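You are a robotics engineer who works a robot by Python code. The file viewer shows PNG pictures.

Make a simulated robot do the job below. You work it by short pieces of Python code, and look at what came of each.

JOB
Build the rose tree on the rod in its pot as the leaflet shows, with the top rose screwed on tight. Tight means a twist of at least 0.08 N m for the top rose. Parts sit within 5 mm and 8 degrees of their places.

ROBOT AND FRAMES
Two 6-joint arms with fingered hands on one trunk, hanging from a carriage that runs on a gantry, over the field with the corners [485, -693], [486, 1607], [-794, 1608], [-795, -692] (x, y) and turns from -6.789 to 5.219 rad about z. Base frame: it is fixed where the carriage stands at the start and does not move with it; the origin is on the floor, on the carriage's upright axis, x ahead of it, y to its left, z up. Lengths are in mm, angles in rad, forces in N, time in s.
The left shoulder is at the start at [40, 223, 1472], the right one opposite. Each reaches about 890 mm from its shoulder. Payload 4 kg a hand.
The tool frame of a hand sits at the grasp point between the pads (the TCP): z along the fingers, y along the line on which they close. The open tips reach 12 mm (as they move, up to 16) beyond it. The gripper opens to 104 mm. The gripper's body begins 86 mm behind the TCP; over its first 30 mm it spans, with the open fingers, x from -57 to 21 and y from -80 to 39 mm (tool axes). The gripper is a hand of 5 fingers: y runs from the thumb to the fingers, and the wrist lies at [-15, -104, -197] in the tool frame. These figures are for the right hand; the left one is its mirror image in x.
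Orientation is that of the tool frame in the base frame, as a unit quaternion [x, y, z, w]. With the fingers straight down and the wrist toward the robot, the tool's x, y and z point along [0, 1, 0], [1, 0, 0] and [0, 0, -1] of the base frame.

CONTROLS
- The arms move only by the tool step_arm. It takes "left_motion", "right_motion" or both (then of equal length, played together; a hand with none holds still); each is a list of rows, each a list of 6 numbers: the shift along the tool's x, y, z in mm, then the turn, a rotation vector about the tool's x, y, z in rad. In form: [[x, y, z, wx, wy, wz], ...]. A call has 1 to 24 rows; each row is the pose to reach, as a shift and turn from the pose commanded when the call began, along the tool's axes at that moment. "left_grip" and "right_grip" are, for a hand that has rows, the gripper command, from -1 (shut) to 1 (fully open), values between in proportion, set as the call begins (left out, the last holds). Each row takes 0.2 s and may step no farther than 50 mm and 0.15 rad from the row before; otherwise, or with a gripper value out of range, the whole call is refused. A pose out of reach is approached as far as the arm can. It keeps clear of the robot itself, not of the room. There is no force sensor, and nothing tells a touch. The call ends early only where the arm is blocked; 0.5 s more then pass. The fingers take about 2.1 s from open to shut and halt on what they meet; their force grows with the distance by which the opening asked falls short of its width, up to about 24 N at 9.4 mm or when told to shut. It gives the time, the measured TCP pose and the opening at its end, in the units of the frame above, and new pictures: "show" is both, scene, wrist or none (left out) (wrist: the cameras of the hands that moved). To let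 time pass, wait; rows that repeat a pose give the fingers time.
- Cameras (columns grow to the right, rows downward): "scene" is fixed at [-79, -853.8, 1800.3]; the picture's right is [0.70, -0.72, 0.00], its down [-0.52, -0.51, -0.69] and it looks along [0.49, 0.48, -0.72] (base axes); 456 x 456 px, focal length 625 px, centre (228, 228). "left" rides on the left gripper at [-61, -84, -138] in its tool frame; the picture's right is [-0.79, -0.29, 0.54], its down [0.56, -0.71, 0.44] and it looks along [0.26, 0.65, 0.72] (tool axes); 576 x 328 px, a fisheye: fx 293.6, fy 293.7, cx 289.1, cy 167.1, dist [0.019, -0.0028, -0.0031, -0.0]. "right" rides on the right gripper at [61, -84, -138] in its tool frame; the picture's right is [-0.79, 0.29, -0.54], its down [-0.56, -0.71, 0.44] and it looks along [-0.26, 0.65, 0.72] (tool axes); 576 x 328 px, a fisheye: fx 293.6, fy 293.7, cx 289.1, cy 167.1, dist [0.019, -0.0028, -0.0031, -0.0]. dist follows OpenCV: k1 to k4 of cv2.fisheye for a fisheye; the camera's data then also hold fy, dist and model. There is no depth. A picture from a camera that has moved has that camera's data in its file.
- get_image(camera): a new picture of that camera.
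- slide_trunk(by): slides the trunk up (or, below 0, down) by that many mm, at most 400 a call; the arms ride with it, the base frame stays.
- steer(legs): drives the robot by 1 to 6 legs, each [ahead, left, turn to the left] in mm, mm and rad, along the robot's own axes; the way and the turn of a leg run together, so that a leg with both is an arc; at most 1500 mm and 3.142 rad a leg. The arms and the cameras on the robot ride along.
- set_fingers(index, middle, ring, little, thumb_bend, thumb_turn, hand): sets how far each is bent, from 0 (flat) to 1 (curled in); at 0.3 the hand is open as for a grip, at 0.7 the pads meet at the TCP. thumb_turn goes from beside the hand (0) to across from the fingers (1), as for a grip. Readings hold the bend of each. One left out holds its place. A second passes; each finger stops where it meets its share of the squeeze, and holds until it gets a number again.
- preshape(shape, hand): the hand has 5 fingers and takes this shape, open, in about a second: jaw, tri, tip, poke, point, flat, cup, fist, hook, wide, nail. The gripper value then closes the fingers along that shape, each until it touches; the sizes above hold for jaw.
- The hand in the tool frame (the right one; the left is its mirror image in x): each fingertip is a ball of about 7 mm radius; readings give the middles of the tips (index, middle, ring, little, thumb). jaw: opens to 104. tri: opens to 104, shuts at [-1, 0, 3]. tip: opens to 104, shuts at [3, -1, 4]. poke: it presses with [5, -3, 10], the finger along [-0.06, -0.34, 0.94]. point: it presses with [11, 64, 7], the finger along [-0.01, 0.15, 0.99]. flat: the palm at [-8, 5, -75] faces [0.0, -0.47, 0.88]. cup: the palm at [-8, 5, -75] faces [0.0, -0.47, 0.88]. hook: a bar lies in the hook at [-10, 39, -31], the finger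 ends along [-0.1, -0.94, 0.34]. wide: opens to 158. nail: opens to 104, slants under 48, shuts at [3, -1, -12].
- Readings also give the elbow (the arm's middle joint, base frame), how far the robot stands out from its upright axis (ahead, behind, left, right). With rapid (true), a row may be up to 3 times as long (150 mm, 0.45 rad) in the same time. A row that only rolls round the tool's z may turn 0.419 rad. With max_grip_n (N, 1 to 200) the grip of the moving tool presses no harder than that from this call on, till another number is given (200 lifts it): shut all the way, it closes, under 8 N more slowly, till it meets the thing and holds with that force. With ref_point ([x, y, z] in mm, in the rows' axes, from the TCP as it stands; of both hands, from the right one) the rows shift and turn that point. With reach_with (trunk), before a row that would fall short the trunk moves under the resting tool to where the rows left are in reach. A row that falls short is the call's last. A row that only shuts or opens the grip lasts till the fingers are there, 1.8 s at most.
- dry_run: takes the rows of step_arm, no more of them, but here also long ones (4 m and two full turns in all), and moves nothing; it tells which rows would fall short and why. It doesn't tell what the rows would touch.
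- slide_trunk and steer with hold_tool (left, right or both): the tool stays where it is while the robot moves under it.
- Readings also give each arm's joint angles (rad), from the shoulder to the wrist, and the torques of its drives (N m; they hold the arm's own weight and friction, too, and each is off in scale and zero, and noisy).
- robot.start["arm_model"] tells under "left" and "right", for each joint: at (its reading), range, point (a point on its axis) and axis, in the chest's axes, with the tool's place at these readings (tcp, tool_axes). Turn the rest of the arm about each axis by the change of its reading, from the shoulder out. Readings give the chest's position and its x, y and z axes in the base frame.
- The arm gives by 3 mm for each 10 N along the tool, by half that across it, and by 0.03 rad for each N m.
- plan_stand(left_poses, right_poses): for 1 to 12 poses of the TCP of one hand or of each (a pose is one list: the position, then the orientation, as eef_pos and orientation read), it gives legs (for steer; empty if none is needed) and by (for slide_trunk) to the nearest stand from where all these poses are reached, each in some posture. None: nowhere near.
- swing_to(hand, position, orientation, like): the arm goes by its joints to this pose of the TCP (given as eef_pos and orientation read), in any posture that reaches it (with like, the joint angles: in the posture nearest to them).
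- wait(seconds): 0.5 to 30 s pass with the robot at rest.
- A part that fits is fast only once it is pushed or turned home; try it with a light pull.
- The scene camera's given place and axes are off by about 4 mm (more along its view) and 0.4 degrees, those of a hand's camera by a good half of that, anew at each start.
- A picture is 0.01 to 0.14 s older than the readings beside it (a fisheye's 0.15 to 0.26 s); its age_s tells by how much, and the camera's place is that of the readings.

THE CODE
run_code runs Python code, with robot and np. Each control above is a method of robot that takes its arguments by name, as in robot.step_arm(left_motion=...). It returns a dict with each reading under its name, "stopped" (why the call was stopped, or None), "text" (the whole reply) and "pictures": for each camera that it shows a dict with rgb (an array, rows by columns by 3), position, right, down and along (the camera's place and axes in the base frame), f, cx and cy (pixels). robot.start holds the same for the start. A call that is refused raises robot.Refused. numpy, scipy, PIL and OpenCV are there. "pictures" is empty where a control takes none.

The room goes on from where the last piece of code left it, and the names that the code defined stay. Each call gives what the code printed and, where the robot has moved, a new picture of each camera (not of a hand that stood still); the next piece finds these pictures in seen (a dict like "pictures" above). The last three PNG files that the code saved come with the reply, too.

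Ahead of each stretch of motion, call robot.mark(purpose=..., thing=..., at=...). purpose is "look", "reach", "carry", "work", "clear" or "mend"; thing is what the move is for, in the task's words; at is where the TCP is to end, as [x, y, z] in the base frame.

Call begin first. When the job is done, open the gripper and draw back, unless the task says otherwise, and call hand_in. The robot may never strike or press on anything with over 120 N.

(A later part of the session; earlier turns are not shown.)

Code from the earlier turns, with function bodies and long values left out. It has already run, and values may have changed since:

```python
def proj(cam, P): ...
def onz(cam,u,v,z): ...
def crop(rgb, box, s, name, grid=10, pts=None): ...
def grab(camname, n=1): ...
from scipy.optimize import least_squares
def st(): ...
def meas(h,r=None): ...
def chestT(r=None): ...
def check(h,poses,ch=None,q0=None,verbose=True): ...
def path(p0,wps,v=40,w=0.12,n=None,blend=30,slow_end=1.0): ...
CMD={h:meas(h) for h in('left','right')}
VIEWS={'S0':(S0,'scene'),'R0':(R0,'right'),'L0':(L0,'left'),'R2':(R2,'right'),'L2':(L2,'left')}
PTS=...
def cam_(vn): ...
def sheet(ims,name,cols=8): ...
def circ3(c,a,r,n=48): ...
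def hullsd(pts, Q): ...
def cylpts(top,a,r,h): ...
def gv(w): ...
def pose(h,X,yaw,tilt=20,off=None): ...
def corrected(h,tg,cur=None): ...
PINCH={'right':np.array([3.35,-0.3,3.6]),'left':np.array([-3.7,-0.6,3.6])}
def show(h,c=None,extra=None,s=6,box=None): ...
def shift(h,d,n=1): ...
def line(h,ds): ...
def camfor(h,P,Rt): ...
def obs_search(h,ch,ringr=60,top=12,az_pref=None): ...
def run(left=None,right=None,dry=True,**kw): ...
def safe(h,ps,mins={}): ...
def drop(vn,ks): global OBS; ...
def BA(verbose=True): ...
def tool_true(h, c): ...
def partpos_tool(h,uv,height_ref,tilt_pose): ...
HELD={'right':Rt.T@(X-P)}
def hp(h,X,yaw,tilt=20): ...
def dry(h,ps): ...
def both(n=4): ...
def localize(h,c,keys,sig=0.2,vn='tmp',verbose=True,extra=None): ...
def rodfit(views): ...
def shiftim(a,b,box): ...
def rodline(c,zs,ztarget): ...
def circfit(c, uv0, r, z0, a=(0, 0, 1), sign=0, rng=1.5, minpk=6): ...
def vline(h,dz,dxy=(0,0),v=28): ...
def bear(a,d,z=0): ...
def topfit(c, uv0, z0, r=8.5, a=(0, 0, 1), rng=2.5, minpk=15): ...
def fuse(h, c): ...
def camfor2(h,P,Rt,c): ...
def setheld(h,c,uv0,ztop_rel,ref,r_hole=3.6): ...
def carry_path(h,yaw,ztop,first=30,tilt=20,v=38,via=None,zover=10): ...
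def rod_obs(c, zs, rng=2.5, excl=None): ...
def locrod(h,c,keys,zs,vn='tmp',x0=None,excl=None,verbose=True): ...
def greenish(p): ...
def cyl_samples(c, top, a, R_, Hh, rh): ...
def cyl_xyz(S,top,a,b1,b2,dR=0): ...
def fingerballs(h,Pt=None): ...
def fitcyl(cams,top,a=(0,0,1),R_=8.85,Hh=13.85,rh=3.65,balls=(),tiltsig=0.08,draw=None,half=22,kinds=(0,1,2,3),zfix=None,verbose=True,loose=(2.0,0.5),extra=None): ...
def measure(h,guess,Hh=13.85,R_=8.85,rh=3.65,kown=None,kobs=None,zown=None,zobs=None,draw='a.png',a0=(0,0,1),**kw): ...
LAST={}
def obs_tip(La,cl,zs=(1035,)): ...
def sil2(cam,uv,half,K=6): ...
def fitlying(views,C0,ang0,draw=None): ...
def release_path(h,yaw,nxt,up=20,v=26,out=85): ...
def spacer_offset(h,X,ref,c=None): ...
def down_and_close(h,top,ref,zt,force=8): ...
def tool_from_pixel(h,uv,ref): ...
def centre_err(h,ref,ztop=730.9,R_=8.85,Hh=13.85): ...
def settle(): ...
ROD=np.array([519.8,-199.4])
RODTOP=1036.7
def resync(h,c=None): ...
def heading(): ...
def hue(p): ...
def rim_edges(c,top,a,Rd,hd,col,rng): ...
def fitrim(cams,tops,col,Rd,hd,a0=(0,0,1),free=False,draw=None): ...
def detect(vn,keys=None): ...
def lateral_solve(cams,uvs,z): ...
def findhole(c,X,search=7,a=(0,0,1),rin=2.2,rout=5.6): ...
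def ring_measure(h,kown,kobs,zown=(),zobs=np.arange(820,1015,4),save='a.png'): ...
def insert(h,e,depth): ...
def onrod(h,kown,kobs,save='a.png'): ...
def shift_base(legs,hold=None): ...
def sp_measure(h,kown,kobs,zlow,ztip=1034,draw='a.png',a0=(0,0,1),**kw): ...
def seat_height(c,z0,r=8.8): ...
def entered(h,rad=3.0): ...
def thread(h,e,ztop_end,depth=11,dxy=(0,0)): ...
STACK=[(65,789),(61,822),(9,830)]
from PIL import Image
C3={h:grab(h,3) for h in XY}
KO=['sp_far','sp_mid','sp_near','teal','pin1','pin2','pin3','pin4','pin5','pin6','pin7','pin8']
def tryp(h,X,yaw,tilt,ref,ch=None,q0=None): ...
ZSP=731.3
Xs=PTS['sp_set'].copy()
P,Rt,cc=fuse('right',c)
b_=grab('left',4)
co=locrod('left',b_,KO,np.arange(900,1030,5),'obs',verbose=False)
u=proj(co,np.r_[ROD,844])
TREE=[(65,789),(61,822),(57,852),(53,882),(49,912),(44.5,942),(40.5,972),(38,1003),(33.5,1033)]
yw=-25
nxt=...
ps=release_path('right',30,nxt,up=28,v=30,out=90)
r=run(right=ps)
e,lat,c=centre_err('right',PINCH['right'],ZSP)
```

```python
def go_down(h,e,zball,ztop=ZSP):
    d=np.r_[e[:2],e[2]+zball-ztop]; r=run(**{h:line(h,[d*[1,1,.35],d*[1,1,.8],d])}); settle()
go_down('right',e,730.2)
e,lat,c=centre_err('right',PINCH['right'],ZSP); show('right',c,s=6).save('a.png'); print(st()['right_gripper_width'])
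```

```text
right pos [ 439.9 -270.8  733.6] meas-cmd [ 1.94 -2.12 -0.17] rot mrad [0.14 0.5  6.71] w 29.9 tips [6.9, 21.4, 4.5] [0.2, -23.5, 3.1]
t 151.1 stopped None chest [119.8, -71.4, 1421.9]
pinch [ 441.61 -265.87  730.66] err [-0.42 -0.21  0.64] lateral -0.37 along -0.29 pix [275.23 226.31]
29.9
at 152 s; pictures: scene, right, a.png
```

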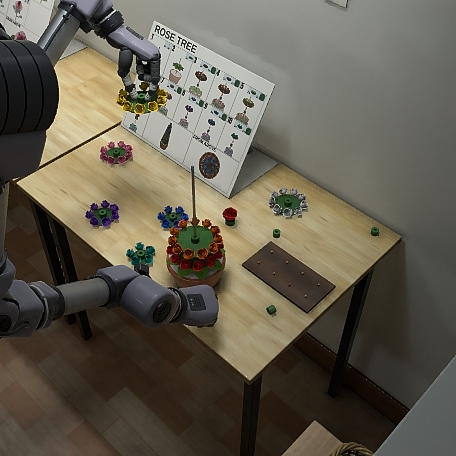

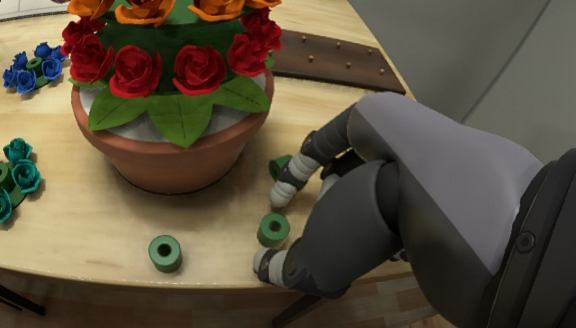

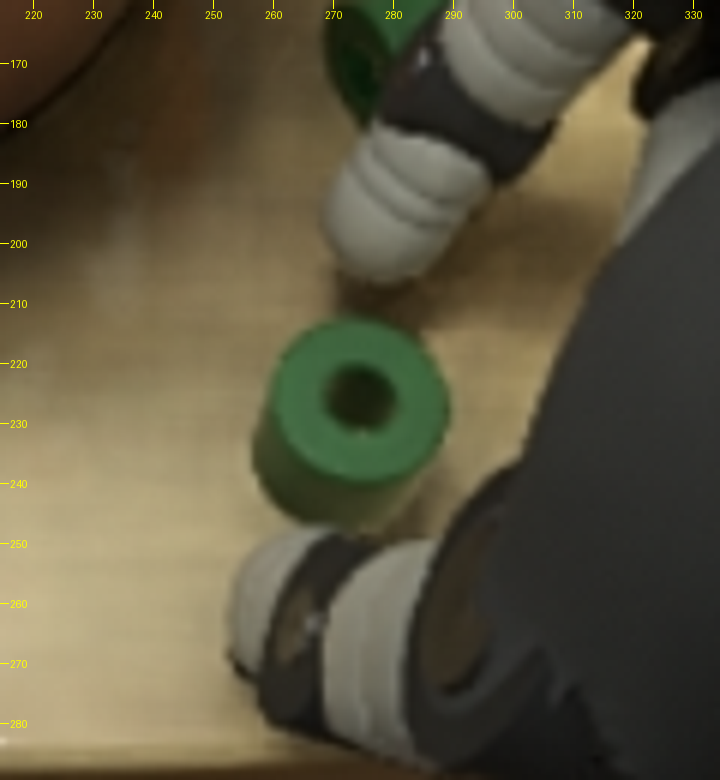

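```python
def pinch_lift(h,d,uv0,ztop,lift=(4,12,22),f=8):
    if d is not None: r=run(**{h:line(h,[d])})
    r=run(**{h:line(h,[[0,0,0]]),h+'_grip':-1},max_grip_n=f); settle()
    c1=grab(h,3); P,Rt,cc=fuse(h,c1); uv,rr=circfit(cc,findhole(cc,onz(cc,*uv0,ztop)),3.6,ztop,sign=1); HELD[h]=Rt.T@(onz(cc,*uv,ztop)-P); w=st()[h+'_gripper_width']
    print('closed: width',w,'hole',uv,HELD[h],'ball z',(P+Rt@PINCH[h])[2])
    ims=[show(h,c1,s=5)]
    if 7<w<19 and np.linalg.norm(uv-uv0)<4.5:
        r=run(**{h:line(h,[[0,0,z] for z in lift])}); settle()
        c2=grab(h,3); P,Rt,cc=fuse(h,c2); X=P+Rt@HELD[h]; uv2,rr=circfit(cc,findhole(cc,X),3.6,X[2],sign=1); print('lifted: width',st()[h+'_gripper_width'],'hole',uv2); ims.append(show(h,c2,s=5))
        if np.linalg.norm(uv2-uv)<4: HELD[h]=Rt.T@(onz(cc,*uv2,X[2])-P)
    sheet(ims,'a.png')
pinch_lift('right',[-0.45,-0.3,-0.7],np.array([274.2,224.5]),ZSP)
```

```text
right pos [ 439.4 -270.6  732. ] meas-cmd [ 1.89 -1.62 -1.07] rot mrad [ 1.49 -0.98  4.87] w 29.9 tips [6.9, 21.4, 4.5] [1.2, -23.2, 3.3]
t 152.1 stopped None chest [119.9, -71.3, 1422.0]
right pos [ 438.9 -270.4  732.3] meas-cmd [ 1.39 -1.42 -0.77] rot mrad [3.15 0.08 5.16] w 11.2 tips [5.8, 9.7, 3.6] [0.0, -16.2, 3.1]
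t 153.4 stopped None chest [119.8, -71.2, 1421.9]
closed: width 10.3 hole [275.03 226.95] [ 2.7  -1.59  2.49] ball z 730.5301015373428
right pos [ 439.9 -272.6  753.1] meas-cmd [ 2.39 -3.62 -1.97] rot mrad [ 1.49 -0.98  4.87] w 11.0 tips [5.4, 9.0, 3.5] [0.1, -16.1, 3.1]
t 155.5 stopped None chest [119.8, -71.3, 1421.9]
lifted: width 11.0 hole [274.02 227.13]
at 156 s; pictures: scene, right, a.png
```

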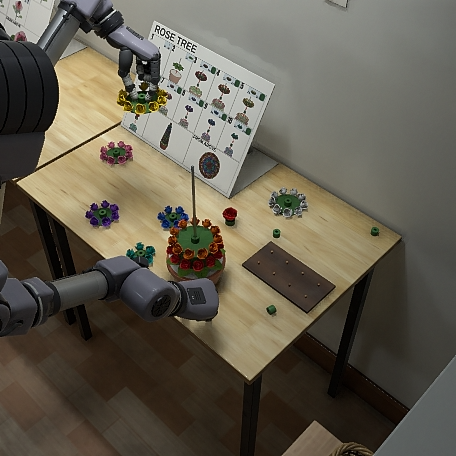

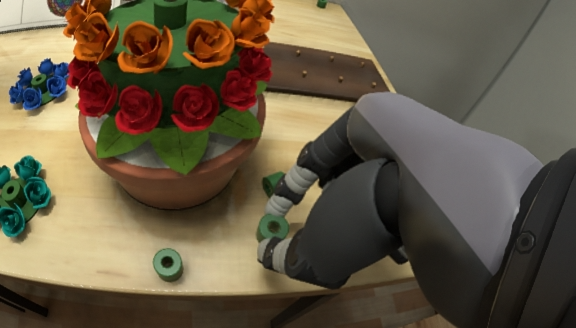

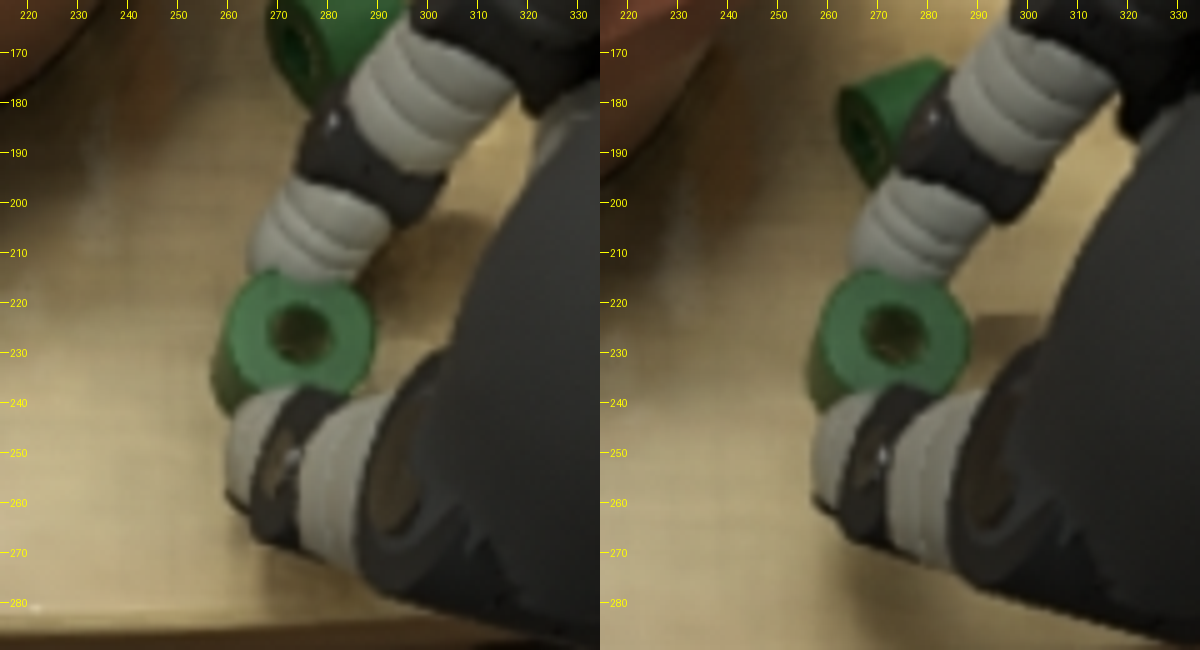

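```python
robot.mark(purpose='carry',thing='spacer 3',at=[519.8,-199.4,862])
ps=carry_path('right',30,1066,first=25,via=[hp('right',[445,-280,880],-10)]); safe('right',ps); print(len(ps))
r=run(right=ps); settle()
KOWN_R=['purple','blue','teal']
e=sp_measure('right',KOWN_R,KO,850); print(e)
```

```text
right n 13 ikerr 0.0 margin 0.00 dq 0.18 {'rod': 51, 'stack': 25, 'table': 69, 'leaflet': 344, 'wall': 354} q [ 0.06 -0.13  2.28  0.47 -1.86 -0.18]
13
right pos [ 525.9 -203.  1066.6] meas-cmd [ 2.45 -1.2  -0.82] rot mrad [-5.11 -3.33  6.33] w 11.1 tips [5.4, 9.0, 3.5] [0.1, -16.1, 3.1]
t 159.1 stopped None chest [119.8, -71.3, 1422.0]
start [ 2.27 -0.02 28.11] [array([ 0.3, -0.2]), array([0.2, 0.1])] VD [ 0.19  0.06 -0.08  0.51 -0.87  0.56] [-0.05  0.55 -0.32 -1.84 -0.84 -0.58]
cyl top [ 521.83 -199.32 1064.94] tilt deg [-2.77 -1.68] nuis [-0.69  0.6   0.04 -0.04] n [45, 52] med 0.14
bottom [ 2.71  0.49 14.26] top [ 2.03  0.08 28.24]
[ 2.5   0.37 14.26]
at 160 s; pictures: scene, right, a.png
```

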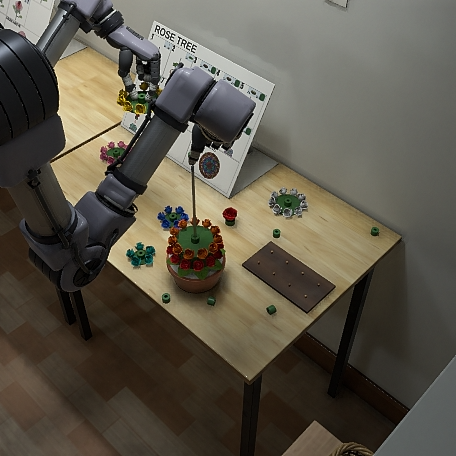

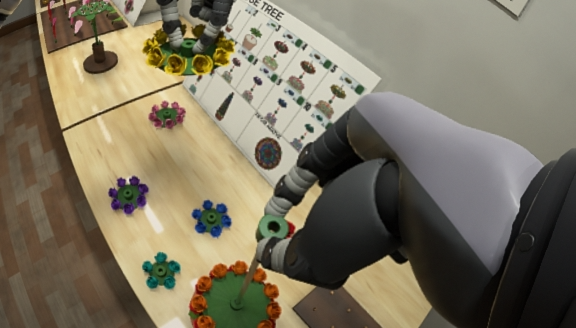

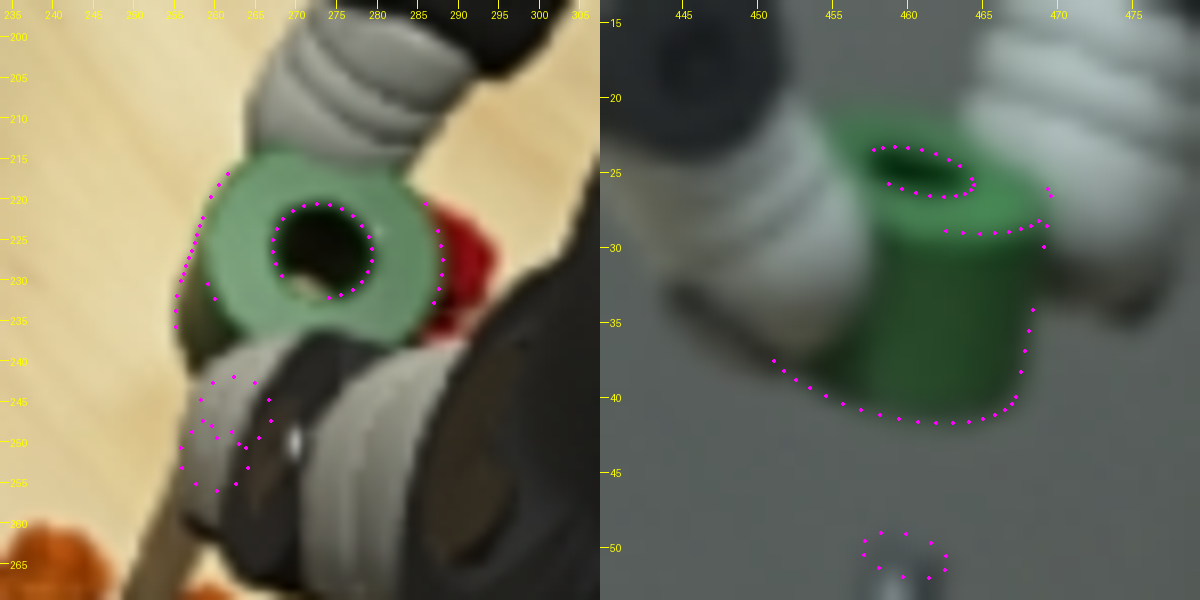

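```python
def approach(h,e,gap=2.0):
    d=np.array([-e[0],-e[1],-(e[2]-gap)]); r=run(**{h:line(h,[d*[1,1,.5],d*[1,1,.88],d])}); settle()
approach('right',e)
e=sp_measure('right',KOWN_R,KO,850); print(e)
if np.linalg.norm(e[:2])<1.3 and 0.5<e[2]<3.5:
    insert('right',e,10); ok,c=entered('right'); show('right',c,s=5).save('b.png'); print(ok)
```

```text
right pos [ 522.2 -203.2 1054. ] meas-cmd [ 1.26 -1.03 -1.16] rot mrad [-3.4  -4.31  6.03] w 11.4 tips [5.4, 9.0, 3.5] [-0.2, -14.9, 3.7]
t 160.3 stopped None chest [119.7, -71.4, 1421.9]
start [ 0.93 -0.54 16.75] [array([ 0., -0.]), array([0., 0.])] VD [-0.54  0.27  0.14 -1.18  0.36 -0.75] [-0.04  0.57 -0.42 -1.92 -1.12 -0.35]
cyl top [ 520.46 -199.87 1053.45] tilt deg [-2.67 -0.86] nuis [-0.13  0.23  0.03 -0.01] n [49, 51] med 0.16
bottom [ 1.31 -0.26  2.77] top [ 0.66 -0.47 16.75]
[ 1.11 -0.32  2.77]
right pos [ 521.1 -203.  1044.3] meas-cmd [ 1.27 -1.15 -0.86] rot mrad [-4.12 -1.62  6.51] w 11.4 tips [5.4, 9.0, 3.5] [-0.2, -14.9, 3.7]
t 161.9 stopped None chest [119.8, -71.3, 1421.9]
hole pixel moved [ 0.52 -0.74] bright samples 33
True
at 162 s; pictures: scene, right, a.png, b.png
```

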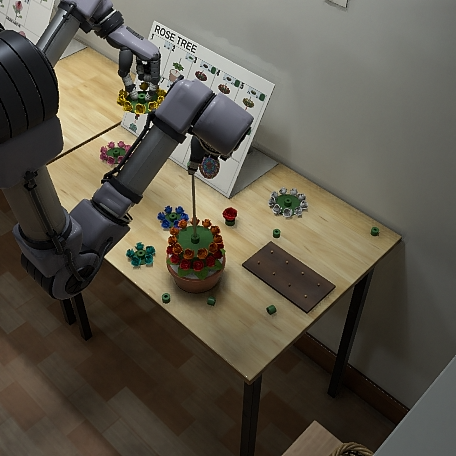

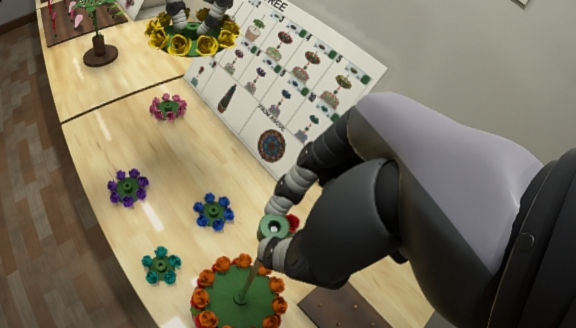

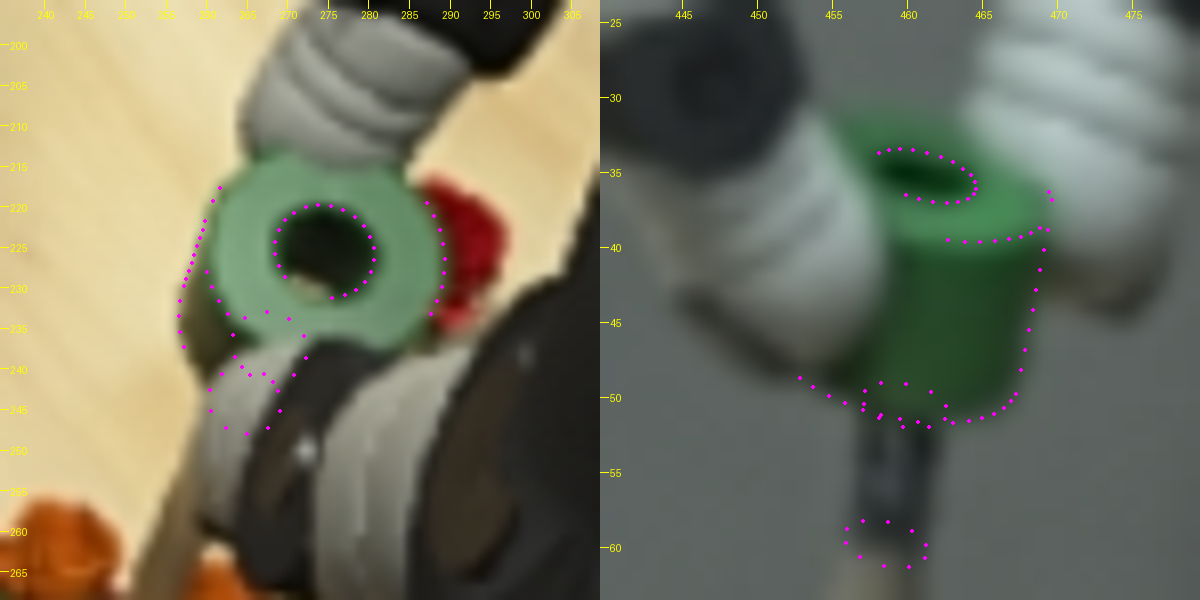

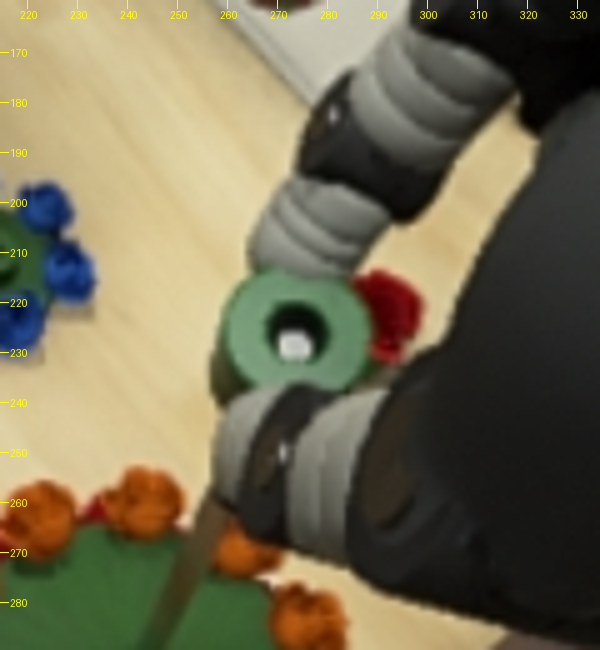

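```python
ps=vline('right',863.5-(RODTOP+e[2]+14-10),(0,0),v=32); safe('right',ps,dict(rod=8))
r=run(right=ps)
robot.mark(purpose='clear',thing='spacer 3',at=[588,-430,1052])
r=run(right=line('right',[[0,0,0]]*2),right_grip=gv(29)); settle()
c=grab('right',3); P,Rt,cc=fuse('right',c); print(P+Rt@PINCH['right'],seat_height(cc,859),st()['right_gripper_width'])
b_=grab('left',4); co=locrod('left',b_,KO,np.arange(900,1030,5),'obs',verbose=False); print(seat_height(co,859))
u=proj(co,np.r_[ROD,859]); sheet([show('right',c,None,s=4),crop(b_['rgb'],(u[0]-30,u[1]-30,u[0]+30,u[1]+30),9,None,10,proj(co,circ3(np.r_[ROD,859],[0,0,1],9,24))-.5)],'a.png')
```

```text
right n 8 ikerr 0.0 margin 0.25 dq 0.08 {'rod': 11, 'stack': 27, 'table': 160, 'leaflet': 272, 'wall': 357} q [-0.1  -0.07  1.78  0.54 -1.27 -0.48]
right pos [ 522.4 -204.4  865. ] meas-cmd [ 2.57 -2.55 -0.19] rot mrad [-3.4  -4.31  6.03] w 10.6 tips [5.4, 9.0, 3.5] [-0.2, -14.9, 3.7]
t 164.5 stopped None chest [119.9, -71.3, 1421.9]
right pos [ 522.  -204.4  865.3] meas-cmd [ 2.17 -2.55  0.11] rot mrad [-3.4  -4.31  6.03] w 30.6 tips [7.6, 20.9, 3.5] [0.0, -22.2, 3.2]
t 166.0 stopped None chest [119.8, -71.3, 1421.9]
[ 518.81 -200.57  862.93] (np.float32(66.9386), np.float64(855.25)) 30.7
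(np.float32(28.26028), np.float64(858.0))
at 167 s; pictures: scene, right, a.png
```

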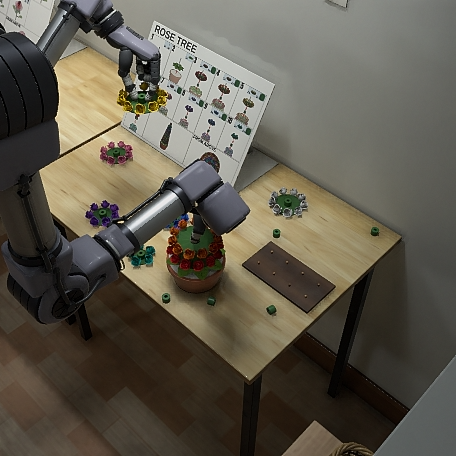

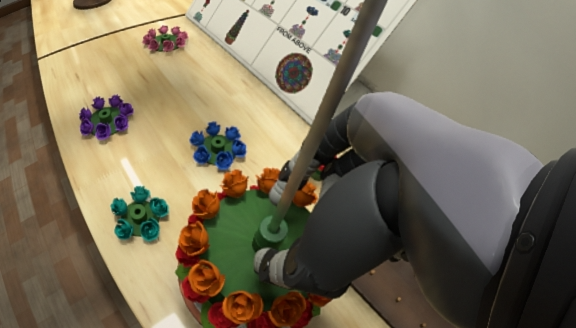

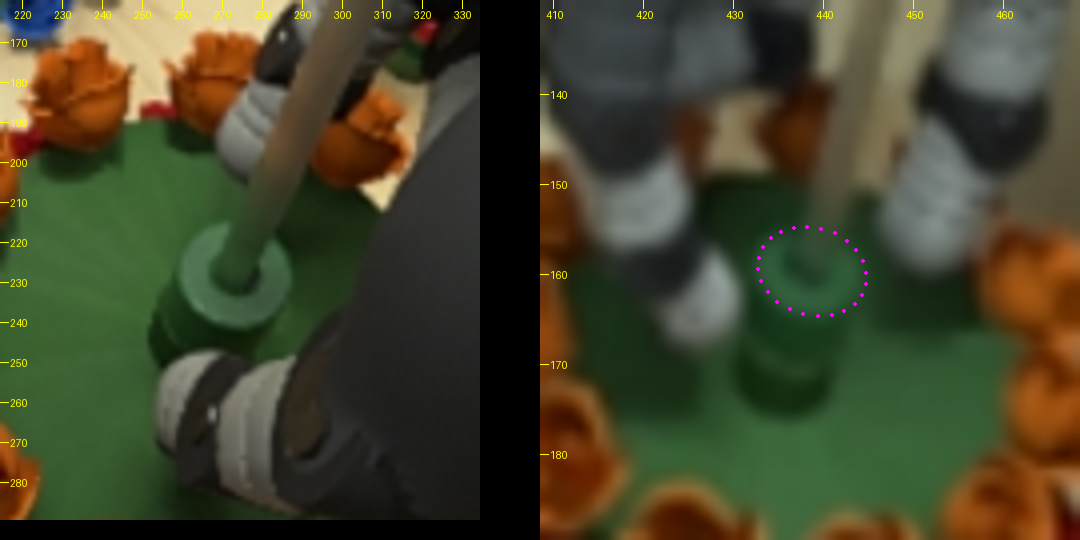

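```python
STACK[:]=TREE[:3]+[(9,860)]
OBS_R=pose('right',[588,-430,1050],45)
pR=release_path('right',30,[pose('right',[585,-380,980],40),OBS_R],up=16,v=40,out=80); n=len(pR)
dy=chestT()[0][1]+331; print(dy)
pL=path(CMD['left'],[hp('left',np.r_[ROD+[0,dy],1074],-30)],n=n)
safe('right',pR); safe('left',pL)
r=run(left=pL,right=pR)
robot.mark(purpose='carry',thing='yellow rose ring',at=[519.8,-199.4,876])
assert (meas('left')[0]+meas('left')[1]@HELD['left'])[2]>1070
shift_base([[0,-dy,0]],hold='right')
print(meas('left')[0]+meas('left')[1]@HELD['left'])
```

```text
259.7
right n 10 ikerr 0.0 margin 0.36 dq 0.11 {'rod': 19, 'stack': 38, 'table': 171, 'leaflet': 276, 'wall': 276} q [ 0.28  0.71  1.69  1.38 -1.57 -0.46]
left n 10 ikerr 0.0 margin 0.12 dq 0.05 {'rod': 216, 'stack': 271, 'table': 314, 'leaflet': 264, 'wall': 278} q [ 0.07 -0.11  2.3   0.49 -1.88 -0.15]
left pos [ 522.8   63.4 1076.2] meas-cmd [0.86 0.09 1.08] rot mrad [-1.41 11.91 -6.06] w 14.3 tips [-6.5, 11.7, 3.5] [-1.1, -15.0, 2.4]
right pos [ 593.5 -432.3 1051.5] meas-cmd [ 2.27 -0.19 -0.69] rot mrad [ 1.12 -1.81  4.04] w 30.7 tips [7.6, 20.9, 3.5] [0.0, -22.2, 3.2]
t 169.6 stopped None chest [119.9, -71.3, 1421.9]
steer None [120.9, -330.7, 1421.7] 0.0012 []
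left pos [ 522.7 -196.  1076.1] meas-cmd [-0.34 -0.76  0.02] rot mrad [-4.52 10.11 -3.75] w 14.1 tips [-6.5, 11.7, 3.5] [0.1, -14.9, 1.7]
right pos [ 595.1 -433.  1052.2] meas-cmd [ 0.09 -1.58  0.3 ] rot mrad [ 1.12 -1.81  4.04] w 30.7 tips [7.6, 20.9, 3.5] [0.0, -22.2, 3.2]
t 175.7 stopped None chest [120.9, -330.9, 1421.7]
[ 520.53 -199.01 1075.02]
at 176 s; pictures: scene, right, left
```

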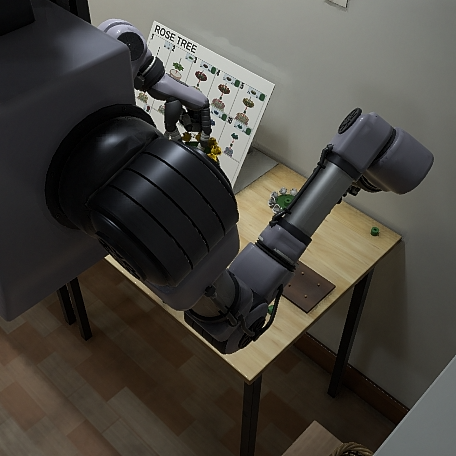

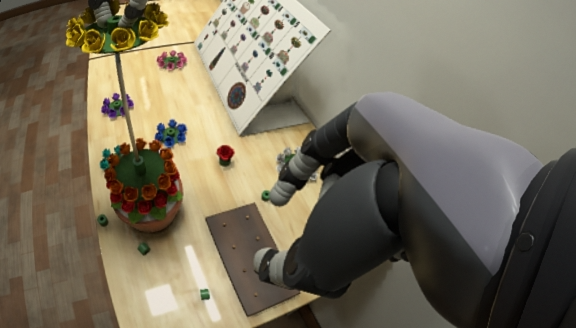

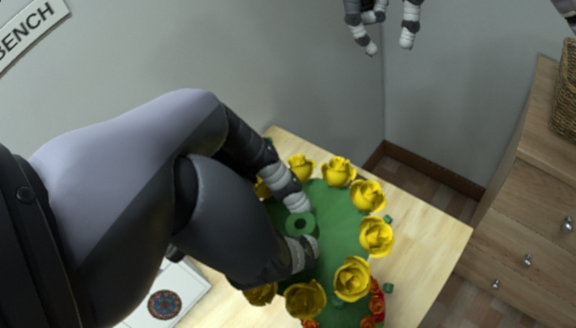

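```python
print(list(VIEWS))
a_=grab('left',4); b_=grab('right',4)
Image.fromarray(a_['rgb']).resize((1152,656),Image.LANCZOS).save('a.png')
KR=['sp_near','sp_mid','blue','purple','pin1','pin2','pin3','pin4','pin5','pin6','pin7','pin8']
co=locrod('right',b_,KR,np.r_[np.arange(880,1000,8),np.arange(1000,1024,2)],'obs')
```

```text
['S0', 'R0', 'L0', 'R2', 'L2', 'R3', 'L3', 'S2', 'R4', 'L4', 'R5', 'L5', 'S10', 'R10', 'L10', 'tmp', 'tmpl', 'own', 'obs', 'R20', 'R21', 'L21']
loc right [ 1.06  0.7  -0.21 -1.2   0.66  0.16] {'sp_near': 0.11, 'sp_mid': 0.32, 'blue': 0.05, 'purple': 0.3, 'pin1': 0.14, 'pin2': 0.1, 'pin3': 2.89, 'pin4': 2.58, 'pin5': 0.36, 'pin6': 0.36, 'pin7': 5.54, 'pin8': 0.23} rod [(880, 0.0), (904, -0.2), (920, 0.1), (936, -0.0), (952, 0.2), (968, 0.1), (984, 0.0), (1000, 0.1), (1004, -0.1), (1008, 0.1), (1012, -0.1), (1016, 0.1), (1020, -0.0)] 26
at 176 s; pictures: a.png
```

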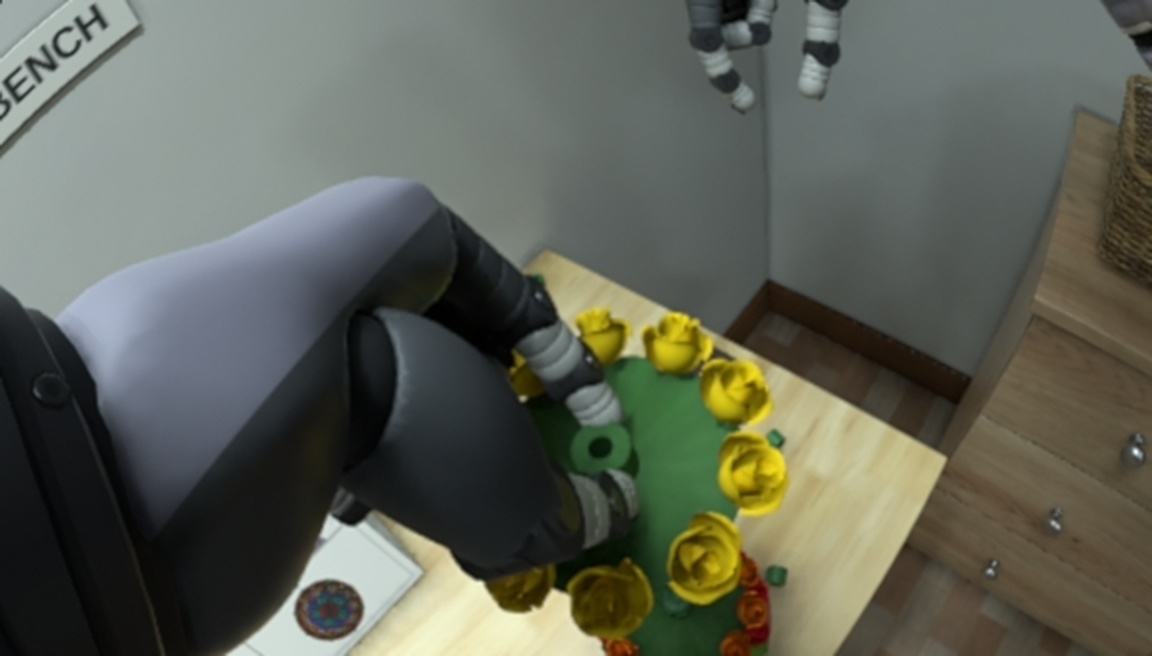

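```python
KR=['sp_near','sp_mid','blue','purple','pin1','pin2','pin5','pin6','pin8']
ZR=np.r_[np.arange(880,1000,8),np.arange(1000,1024,2)]
co=locrod('right',b_,KR,ZR,'obs')
crop(b_['rgb'],(55,0,185,90),9,None,10,proj(co,np.array([np.r_[ROD,z] for z in(RODTOP,1000,1075)]))-.5).save('a.png')
sheet([show('left',c,None,s=3,box=(220,140,410,328)) for c in(C3['left'],a_)],'b.png')
```

```text
loc right [ 1.13  0.7  -0.4  -1.22  0.78  0.13] {'sp_near': 0.14, 'sp_mid': 0.33, 'blue': 0.07, 'purple': 0.31, 'pin1': 0.08, 'pin2': 0.04, 'pin5': 0.33, 'pin6': 0.31, 'pin8': 0.17} rod [(880, -0.0), (904, -0.2), (920, -0.0), (936, -0.1), (952, 0.1), (968, 0.2), (984, -0.0), (1000, 0.1), (1004, -0.1), (1008, 0.1), (1012, -0.1), (1016, 0.1), (1020, 0.0)] 26
at 176 s; pictures: a.png, b.png
```

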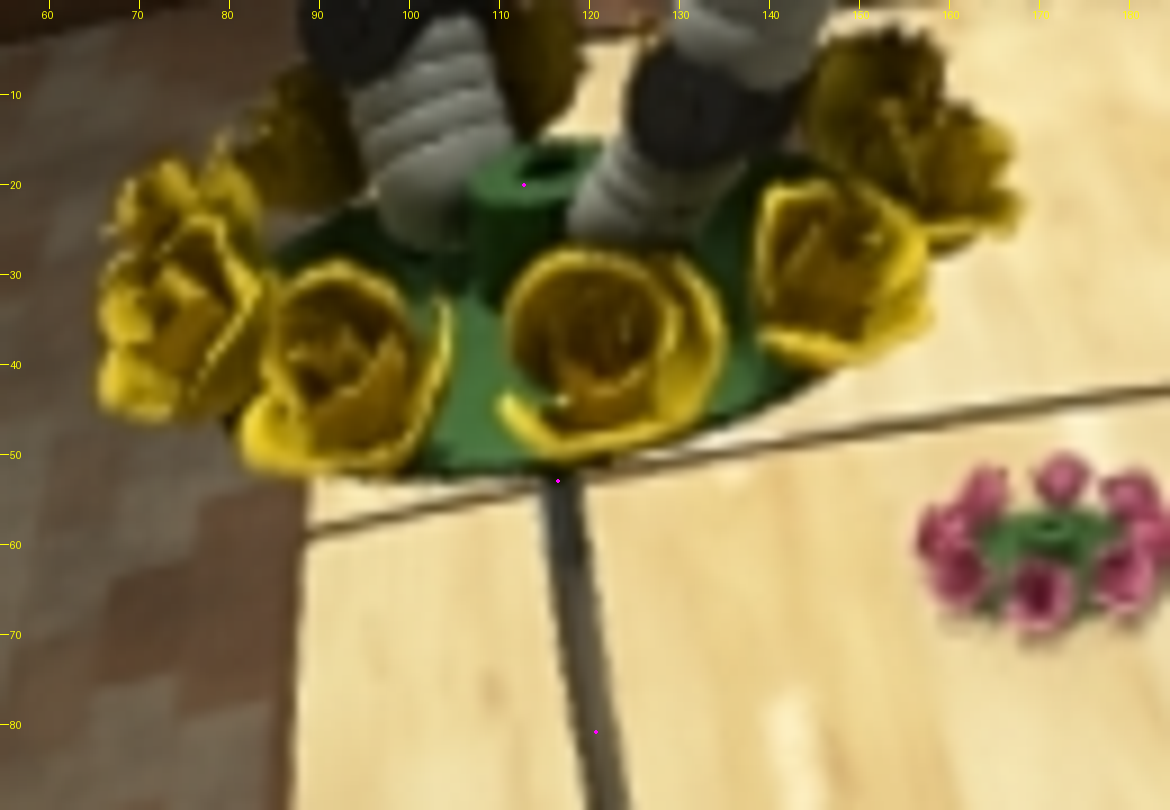

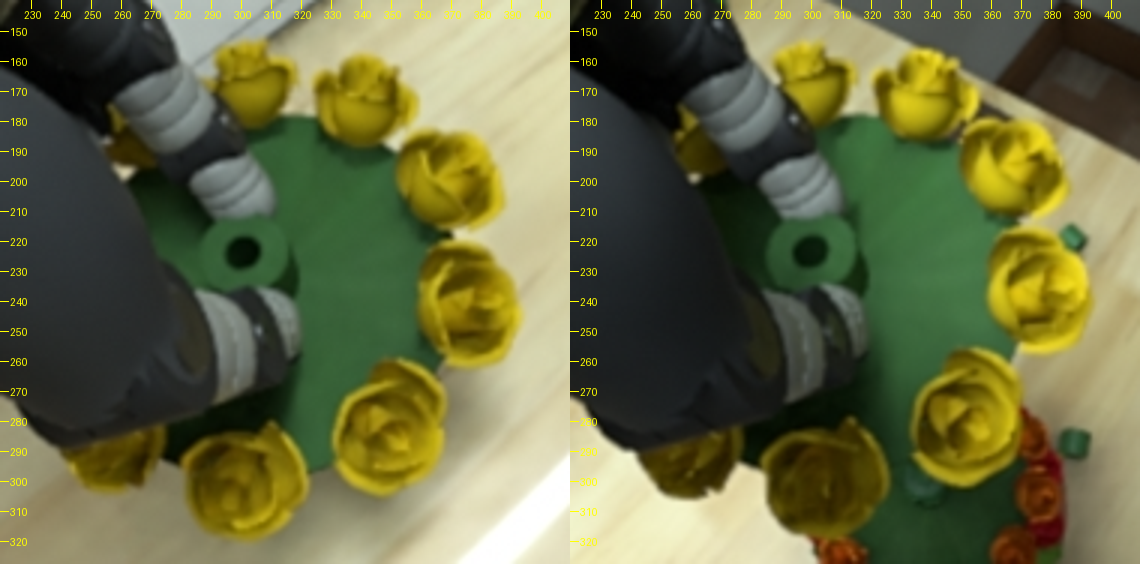

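```python
LIE={}
for k,C0,a0 in(('lie1',np.array([561.3,-384,726.2]),-12),('lie2',np.array([488.5,-277,726.2]),-62)):
    xy,ang=fitlying([(co,12)],C0,[np.radians(a0)],draw=None); print(k,xy,ang); LIE[k]=a0
    PTS[k]=np.r_[xy,726.2]
_detect1=detect
def liefind(c,k):
    C=PTS[k]; a=bear(LIE[k],1,0); u=proj(c,C); sc=c['f']/np.linalg.norm(C-c['position']); Q=sil2(c,u,int(14*sc+3)); p=proj(c,cylpts(C+6.9*a,a,8.85,13.8))
    s=least_squares(lambda x:np.r_[hullsd(p+x[:2],Q)-x[2],x[2]*3],[0,0,0],loss='soft_l1',f_scale=0.3); return u+s.x[:2]
def detect(vn,keys=None):
    d=_detect1(vn,[k for k in keys if k not in LIE]) if any(k not in LIE for k in keys) else {}
    for k in keys:
        if k in LIE:
            try: d[k]=liefind(cam_(vn),k)
            except Exception as ex: print('no',k,ex)
    return d
cw=locrod('left',a_,['lie1','lie2'],[],'own')
e=ring_measure('left',['lie1','lie2'],KR,zobs=ZR); print(e)
P,Rt,cc=fuse('left',a_); print(P+Rt@HELD['left']-np.r_[ROD,RODTOP])
```

```text
[(-8, np.float64(1.9))]
lie1 [ 561.22 -383.82] -8.367555246369852
[(-66, np.float64(1.2))]
lie2 [ 488.07 -277.11] -65.73016942496793
loc left [-0.59  0.64  0.12 -1.67 -1.96  0.59] {'lie1': 0.45, 'lie2': 0.09} rod [] 0
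VD [-0.6   0.64  0.13 -1.67 -2.07  0.59] [ 1.1   0.71 -0.4  -1.25  0.84  0.2 ] u [300.23 223.85] [116.11  18.19]
tri [ 2.39  3.3  38.57] [array([-1. , -0.6]), array([-0.6,  0.4])] lateral [3.04 2.52]
[ 2.88  2.71 38.57]
[ 1.08  1.16 38.29]
at 176 s; pictures: a.png
```

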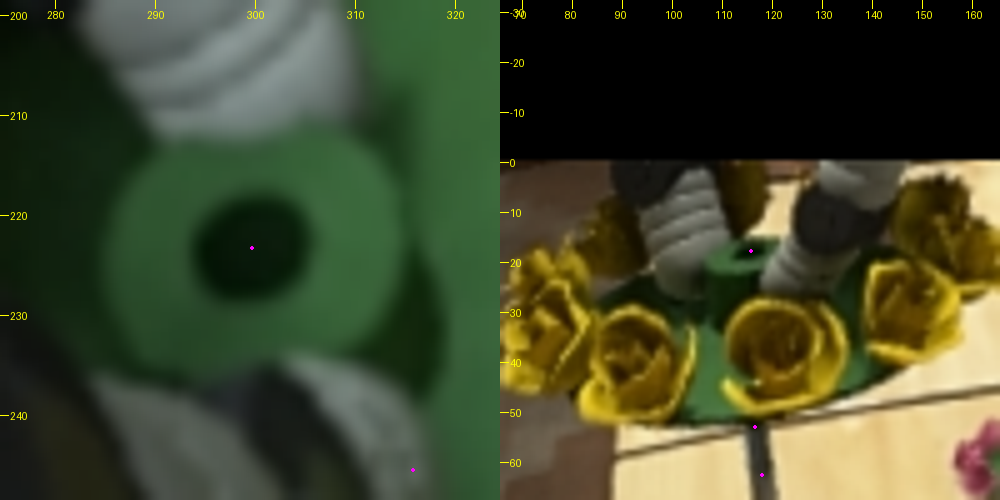

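```python
cw=LAST['cw']; T=np.r_[ROD,858.5]; u=proj(cw,T); print(u)
im=a_['rgb'].astype(float)*2.2; im=np.clip(im,0,255).astype('u1')
sheet([crop(im,(u[0]-20,u[1]-20,u[0]+20,u[1]+20),14,None,5,proj(cw,np.r_[circ3(T,[0,0,1],8.85,20),circ3(T,[0,0,1],3,10)])-.5)]+[crop(a_['rgb'],(v[0]-10,v[1]-10,v[0]+10,v[1]+10),20,None,5,proj(cw,cylpts(PTS[k]+6.9*bear(LIE[k],1,0),bear(LIE[k],1,0),8.85,13.8))-.5) for k in LIE for v in[proj(cw,PTS[k])]],'a.png')
```

```text
[338.26 298.35]
at 176 s; pictures: a.png
```

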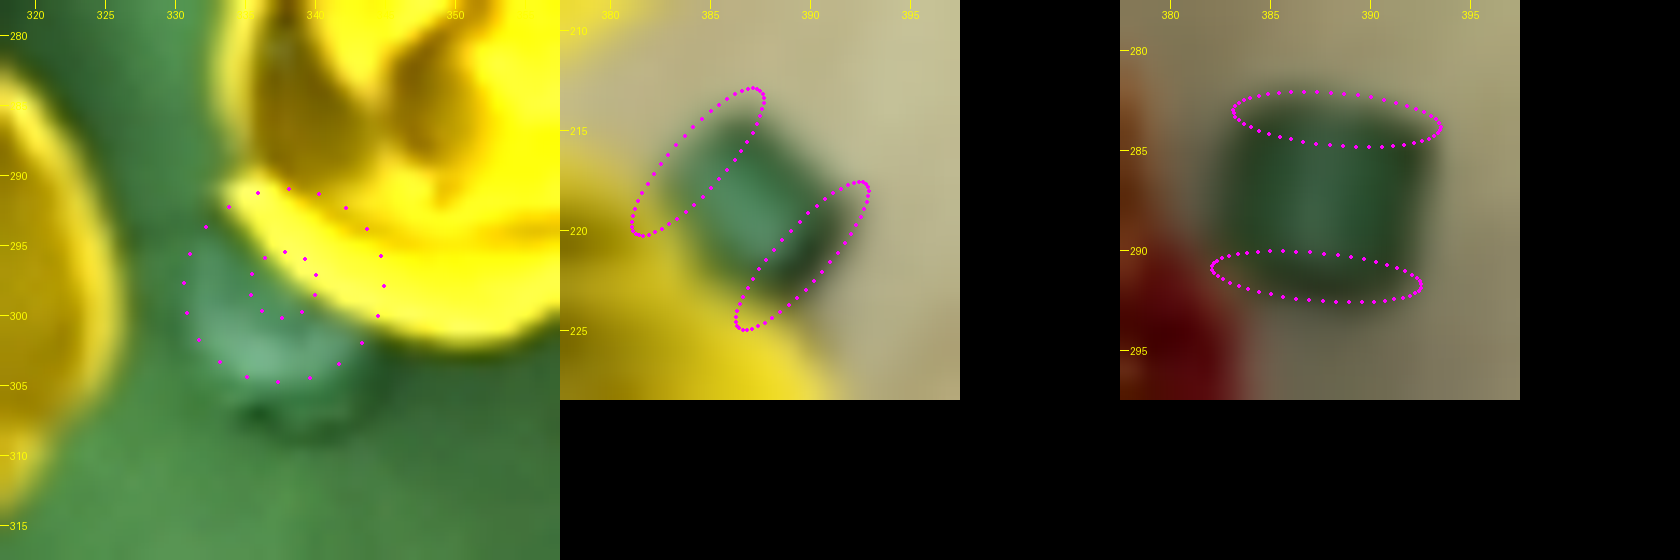

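```python
d=np.array([-2.7,-2.8,-(e[2]-18.7)])
r=run(left=line('left',[d*[1,1,.5],d*[1,1,.88],d])); settle()
ZR2=np.r_[np.arange(880,1000,8),np.arange(1000,1012,3)]
e=ring_measure('left',['lie1','lie2'],KR,zobs=ZR2); print(e)
a_=grab('left',4); P,Rt,cc=fuse('left',a_); print(P+Rt@HELD['left']-np.r_[ROD,RODTOP], LAST['cw']['position'],LAST['co']['position'])
cw=LAST['cw']; u=proj(cw,T); im=np.clip(a_['rgb']*2.2,0,255).astype('u1')
sheet([crop(im,(u[0]-20,u[1]-20,u[0]+20,u[1]+20),14,None,5,proj(cw,np.r_[circ3(T,[0,0,1],8.85,20),circ3(T,[0,0,1],3,10)])-.5)]+[crop(a_['rgb'],(v[0]-10,v[1]-10,v[0]+10,v[1]+10),20,None,5,proj(cw,cylpts(PTS[k]+6.9*bear(LIE[k],1,0),bear(LIE[k],1,0),8.85,13.8))-.5) for k in LIE for v in[proj(cw,PTS[k])]],'b.png')
```

```text
left pos [ 519.2 -197.  1056.1] meas-cmd [-1.14  1.04 -0.11] rot mrad [-3.12 10.92 -5.76] w 14.1 tips [-6.5, 11.7, 3.5] [0.1, -14.9, 1.7]
t 177.2 stopped None chest [120.9, -330.9, 1421.7]
VD [-0.05  0.36 -0.19 -0.75  0.17  0.45] [ 1.15  0.92 -0.3  -1.35  1.09  0.15] u [300.26 223.84] [114.21  37.71]
tri [-0.87  0.28 18.63] [array([-0.2, -0.1]), array([-0.1,  0.1])] lateral [-0.75  0.13]
[-0.78  0.17 18.63]
[-1.67 -0.43 18.57] [ 445.4  -161.76 1205.36] [ 530.86 -485.7  1202.5 ]
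at 178 s; pictures: scene, left, a.png, b.png
```

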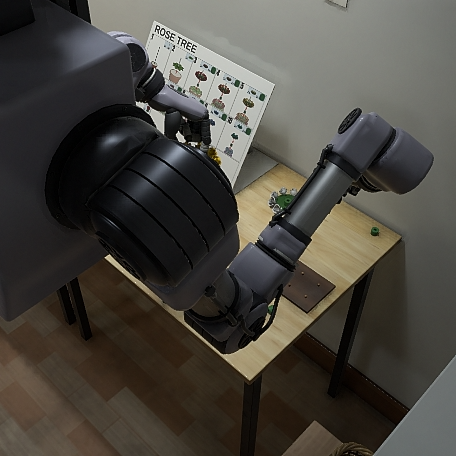

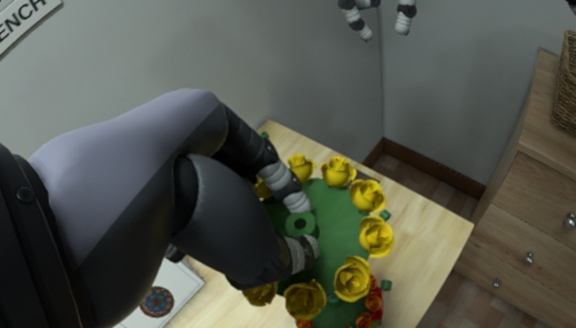

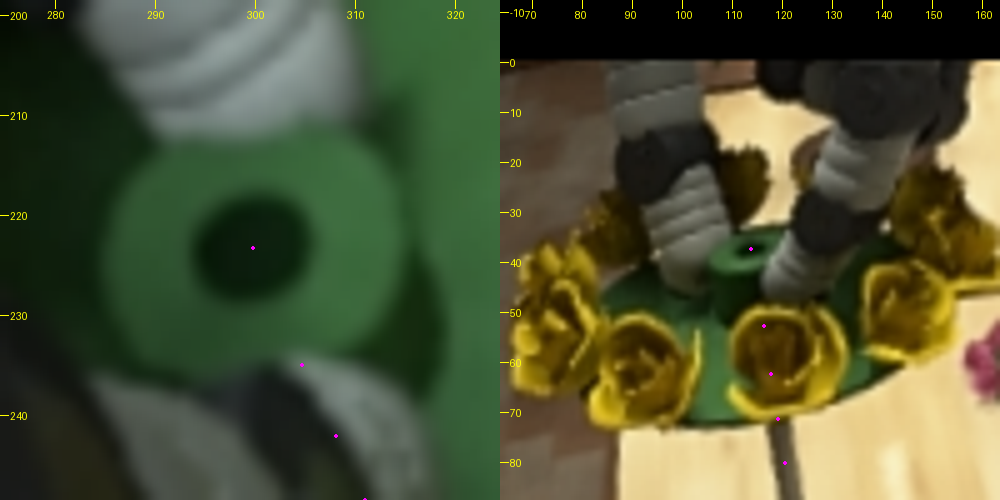

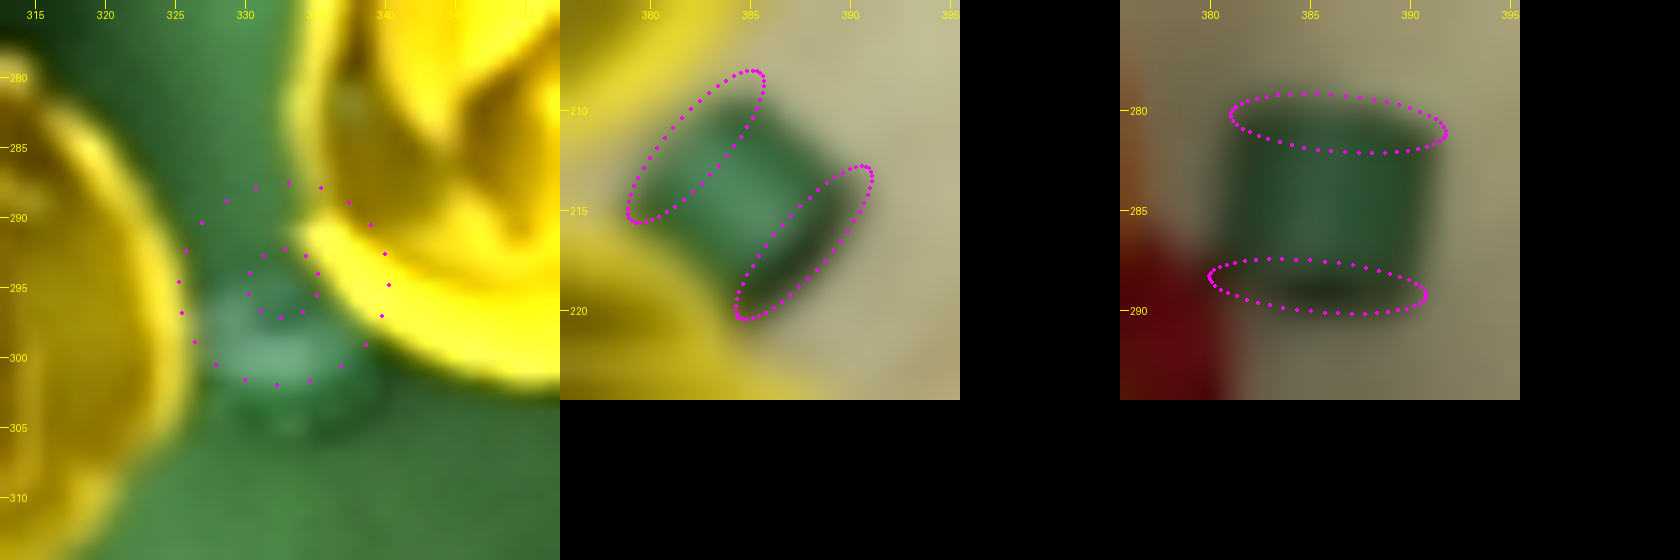

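```python
insert('left',np.array([-0.72,0.08,0]),10)
e=ring_measure('left',['lie1','lie2'],KR,zobs=ZR2[ZR2<1003]); print(e, st()['left_joint torques'])
```

```text
left pos [ 520.7 -198.7 1046.9] meas-cmd [-0.36 -0.58  0.69] rot mrad [-1.83  9.39 -3.87] w 14.1 tips [-6.5, 11.7, 3.5] [0.1, -14.9, 1.7]
t 179.0 stopped None chest [121.0, -330.9, 1421.7]
VD [-1.07  0.1  -0.04  0.03 -1.65  0.63] [ 1.22  0.83 -0.5  -1.45  0.99  0.12] u [300.4  223.91] [115.78  46.34]
tri [-0.47  0.03  8.53] [array([-0.4, -0.2]), array([-0.2,  0.1])] lateral [-0.24 -0.25]
[-0.3  -0.18  8.53] [10.39, -3.12, 1.03, 5.68, 0.06, 0.67, 0.21]
at 179 s; pictures: scene, left, a.png
```

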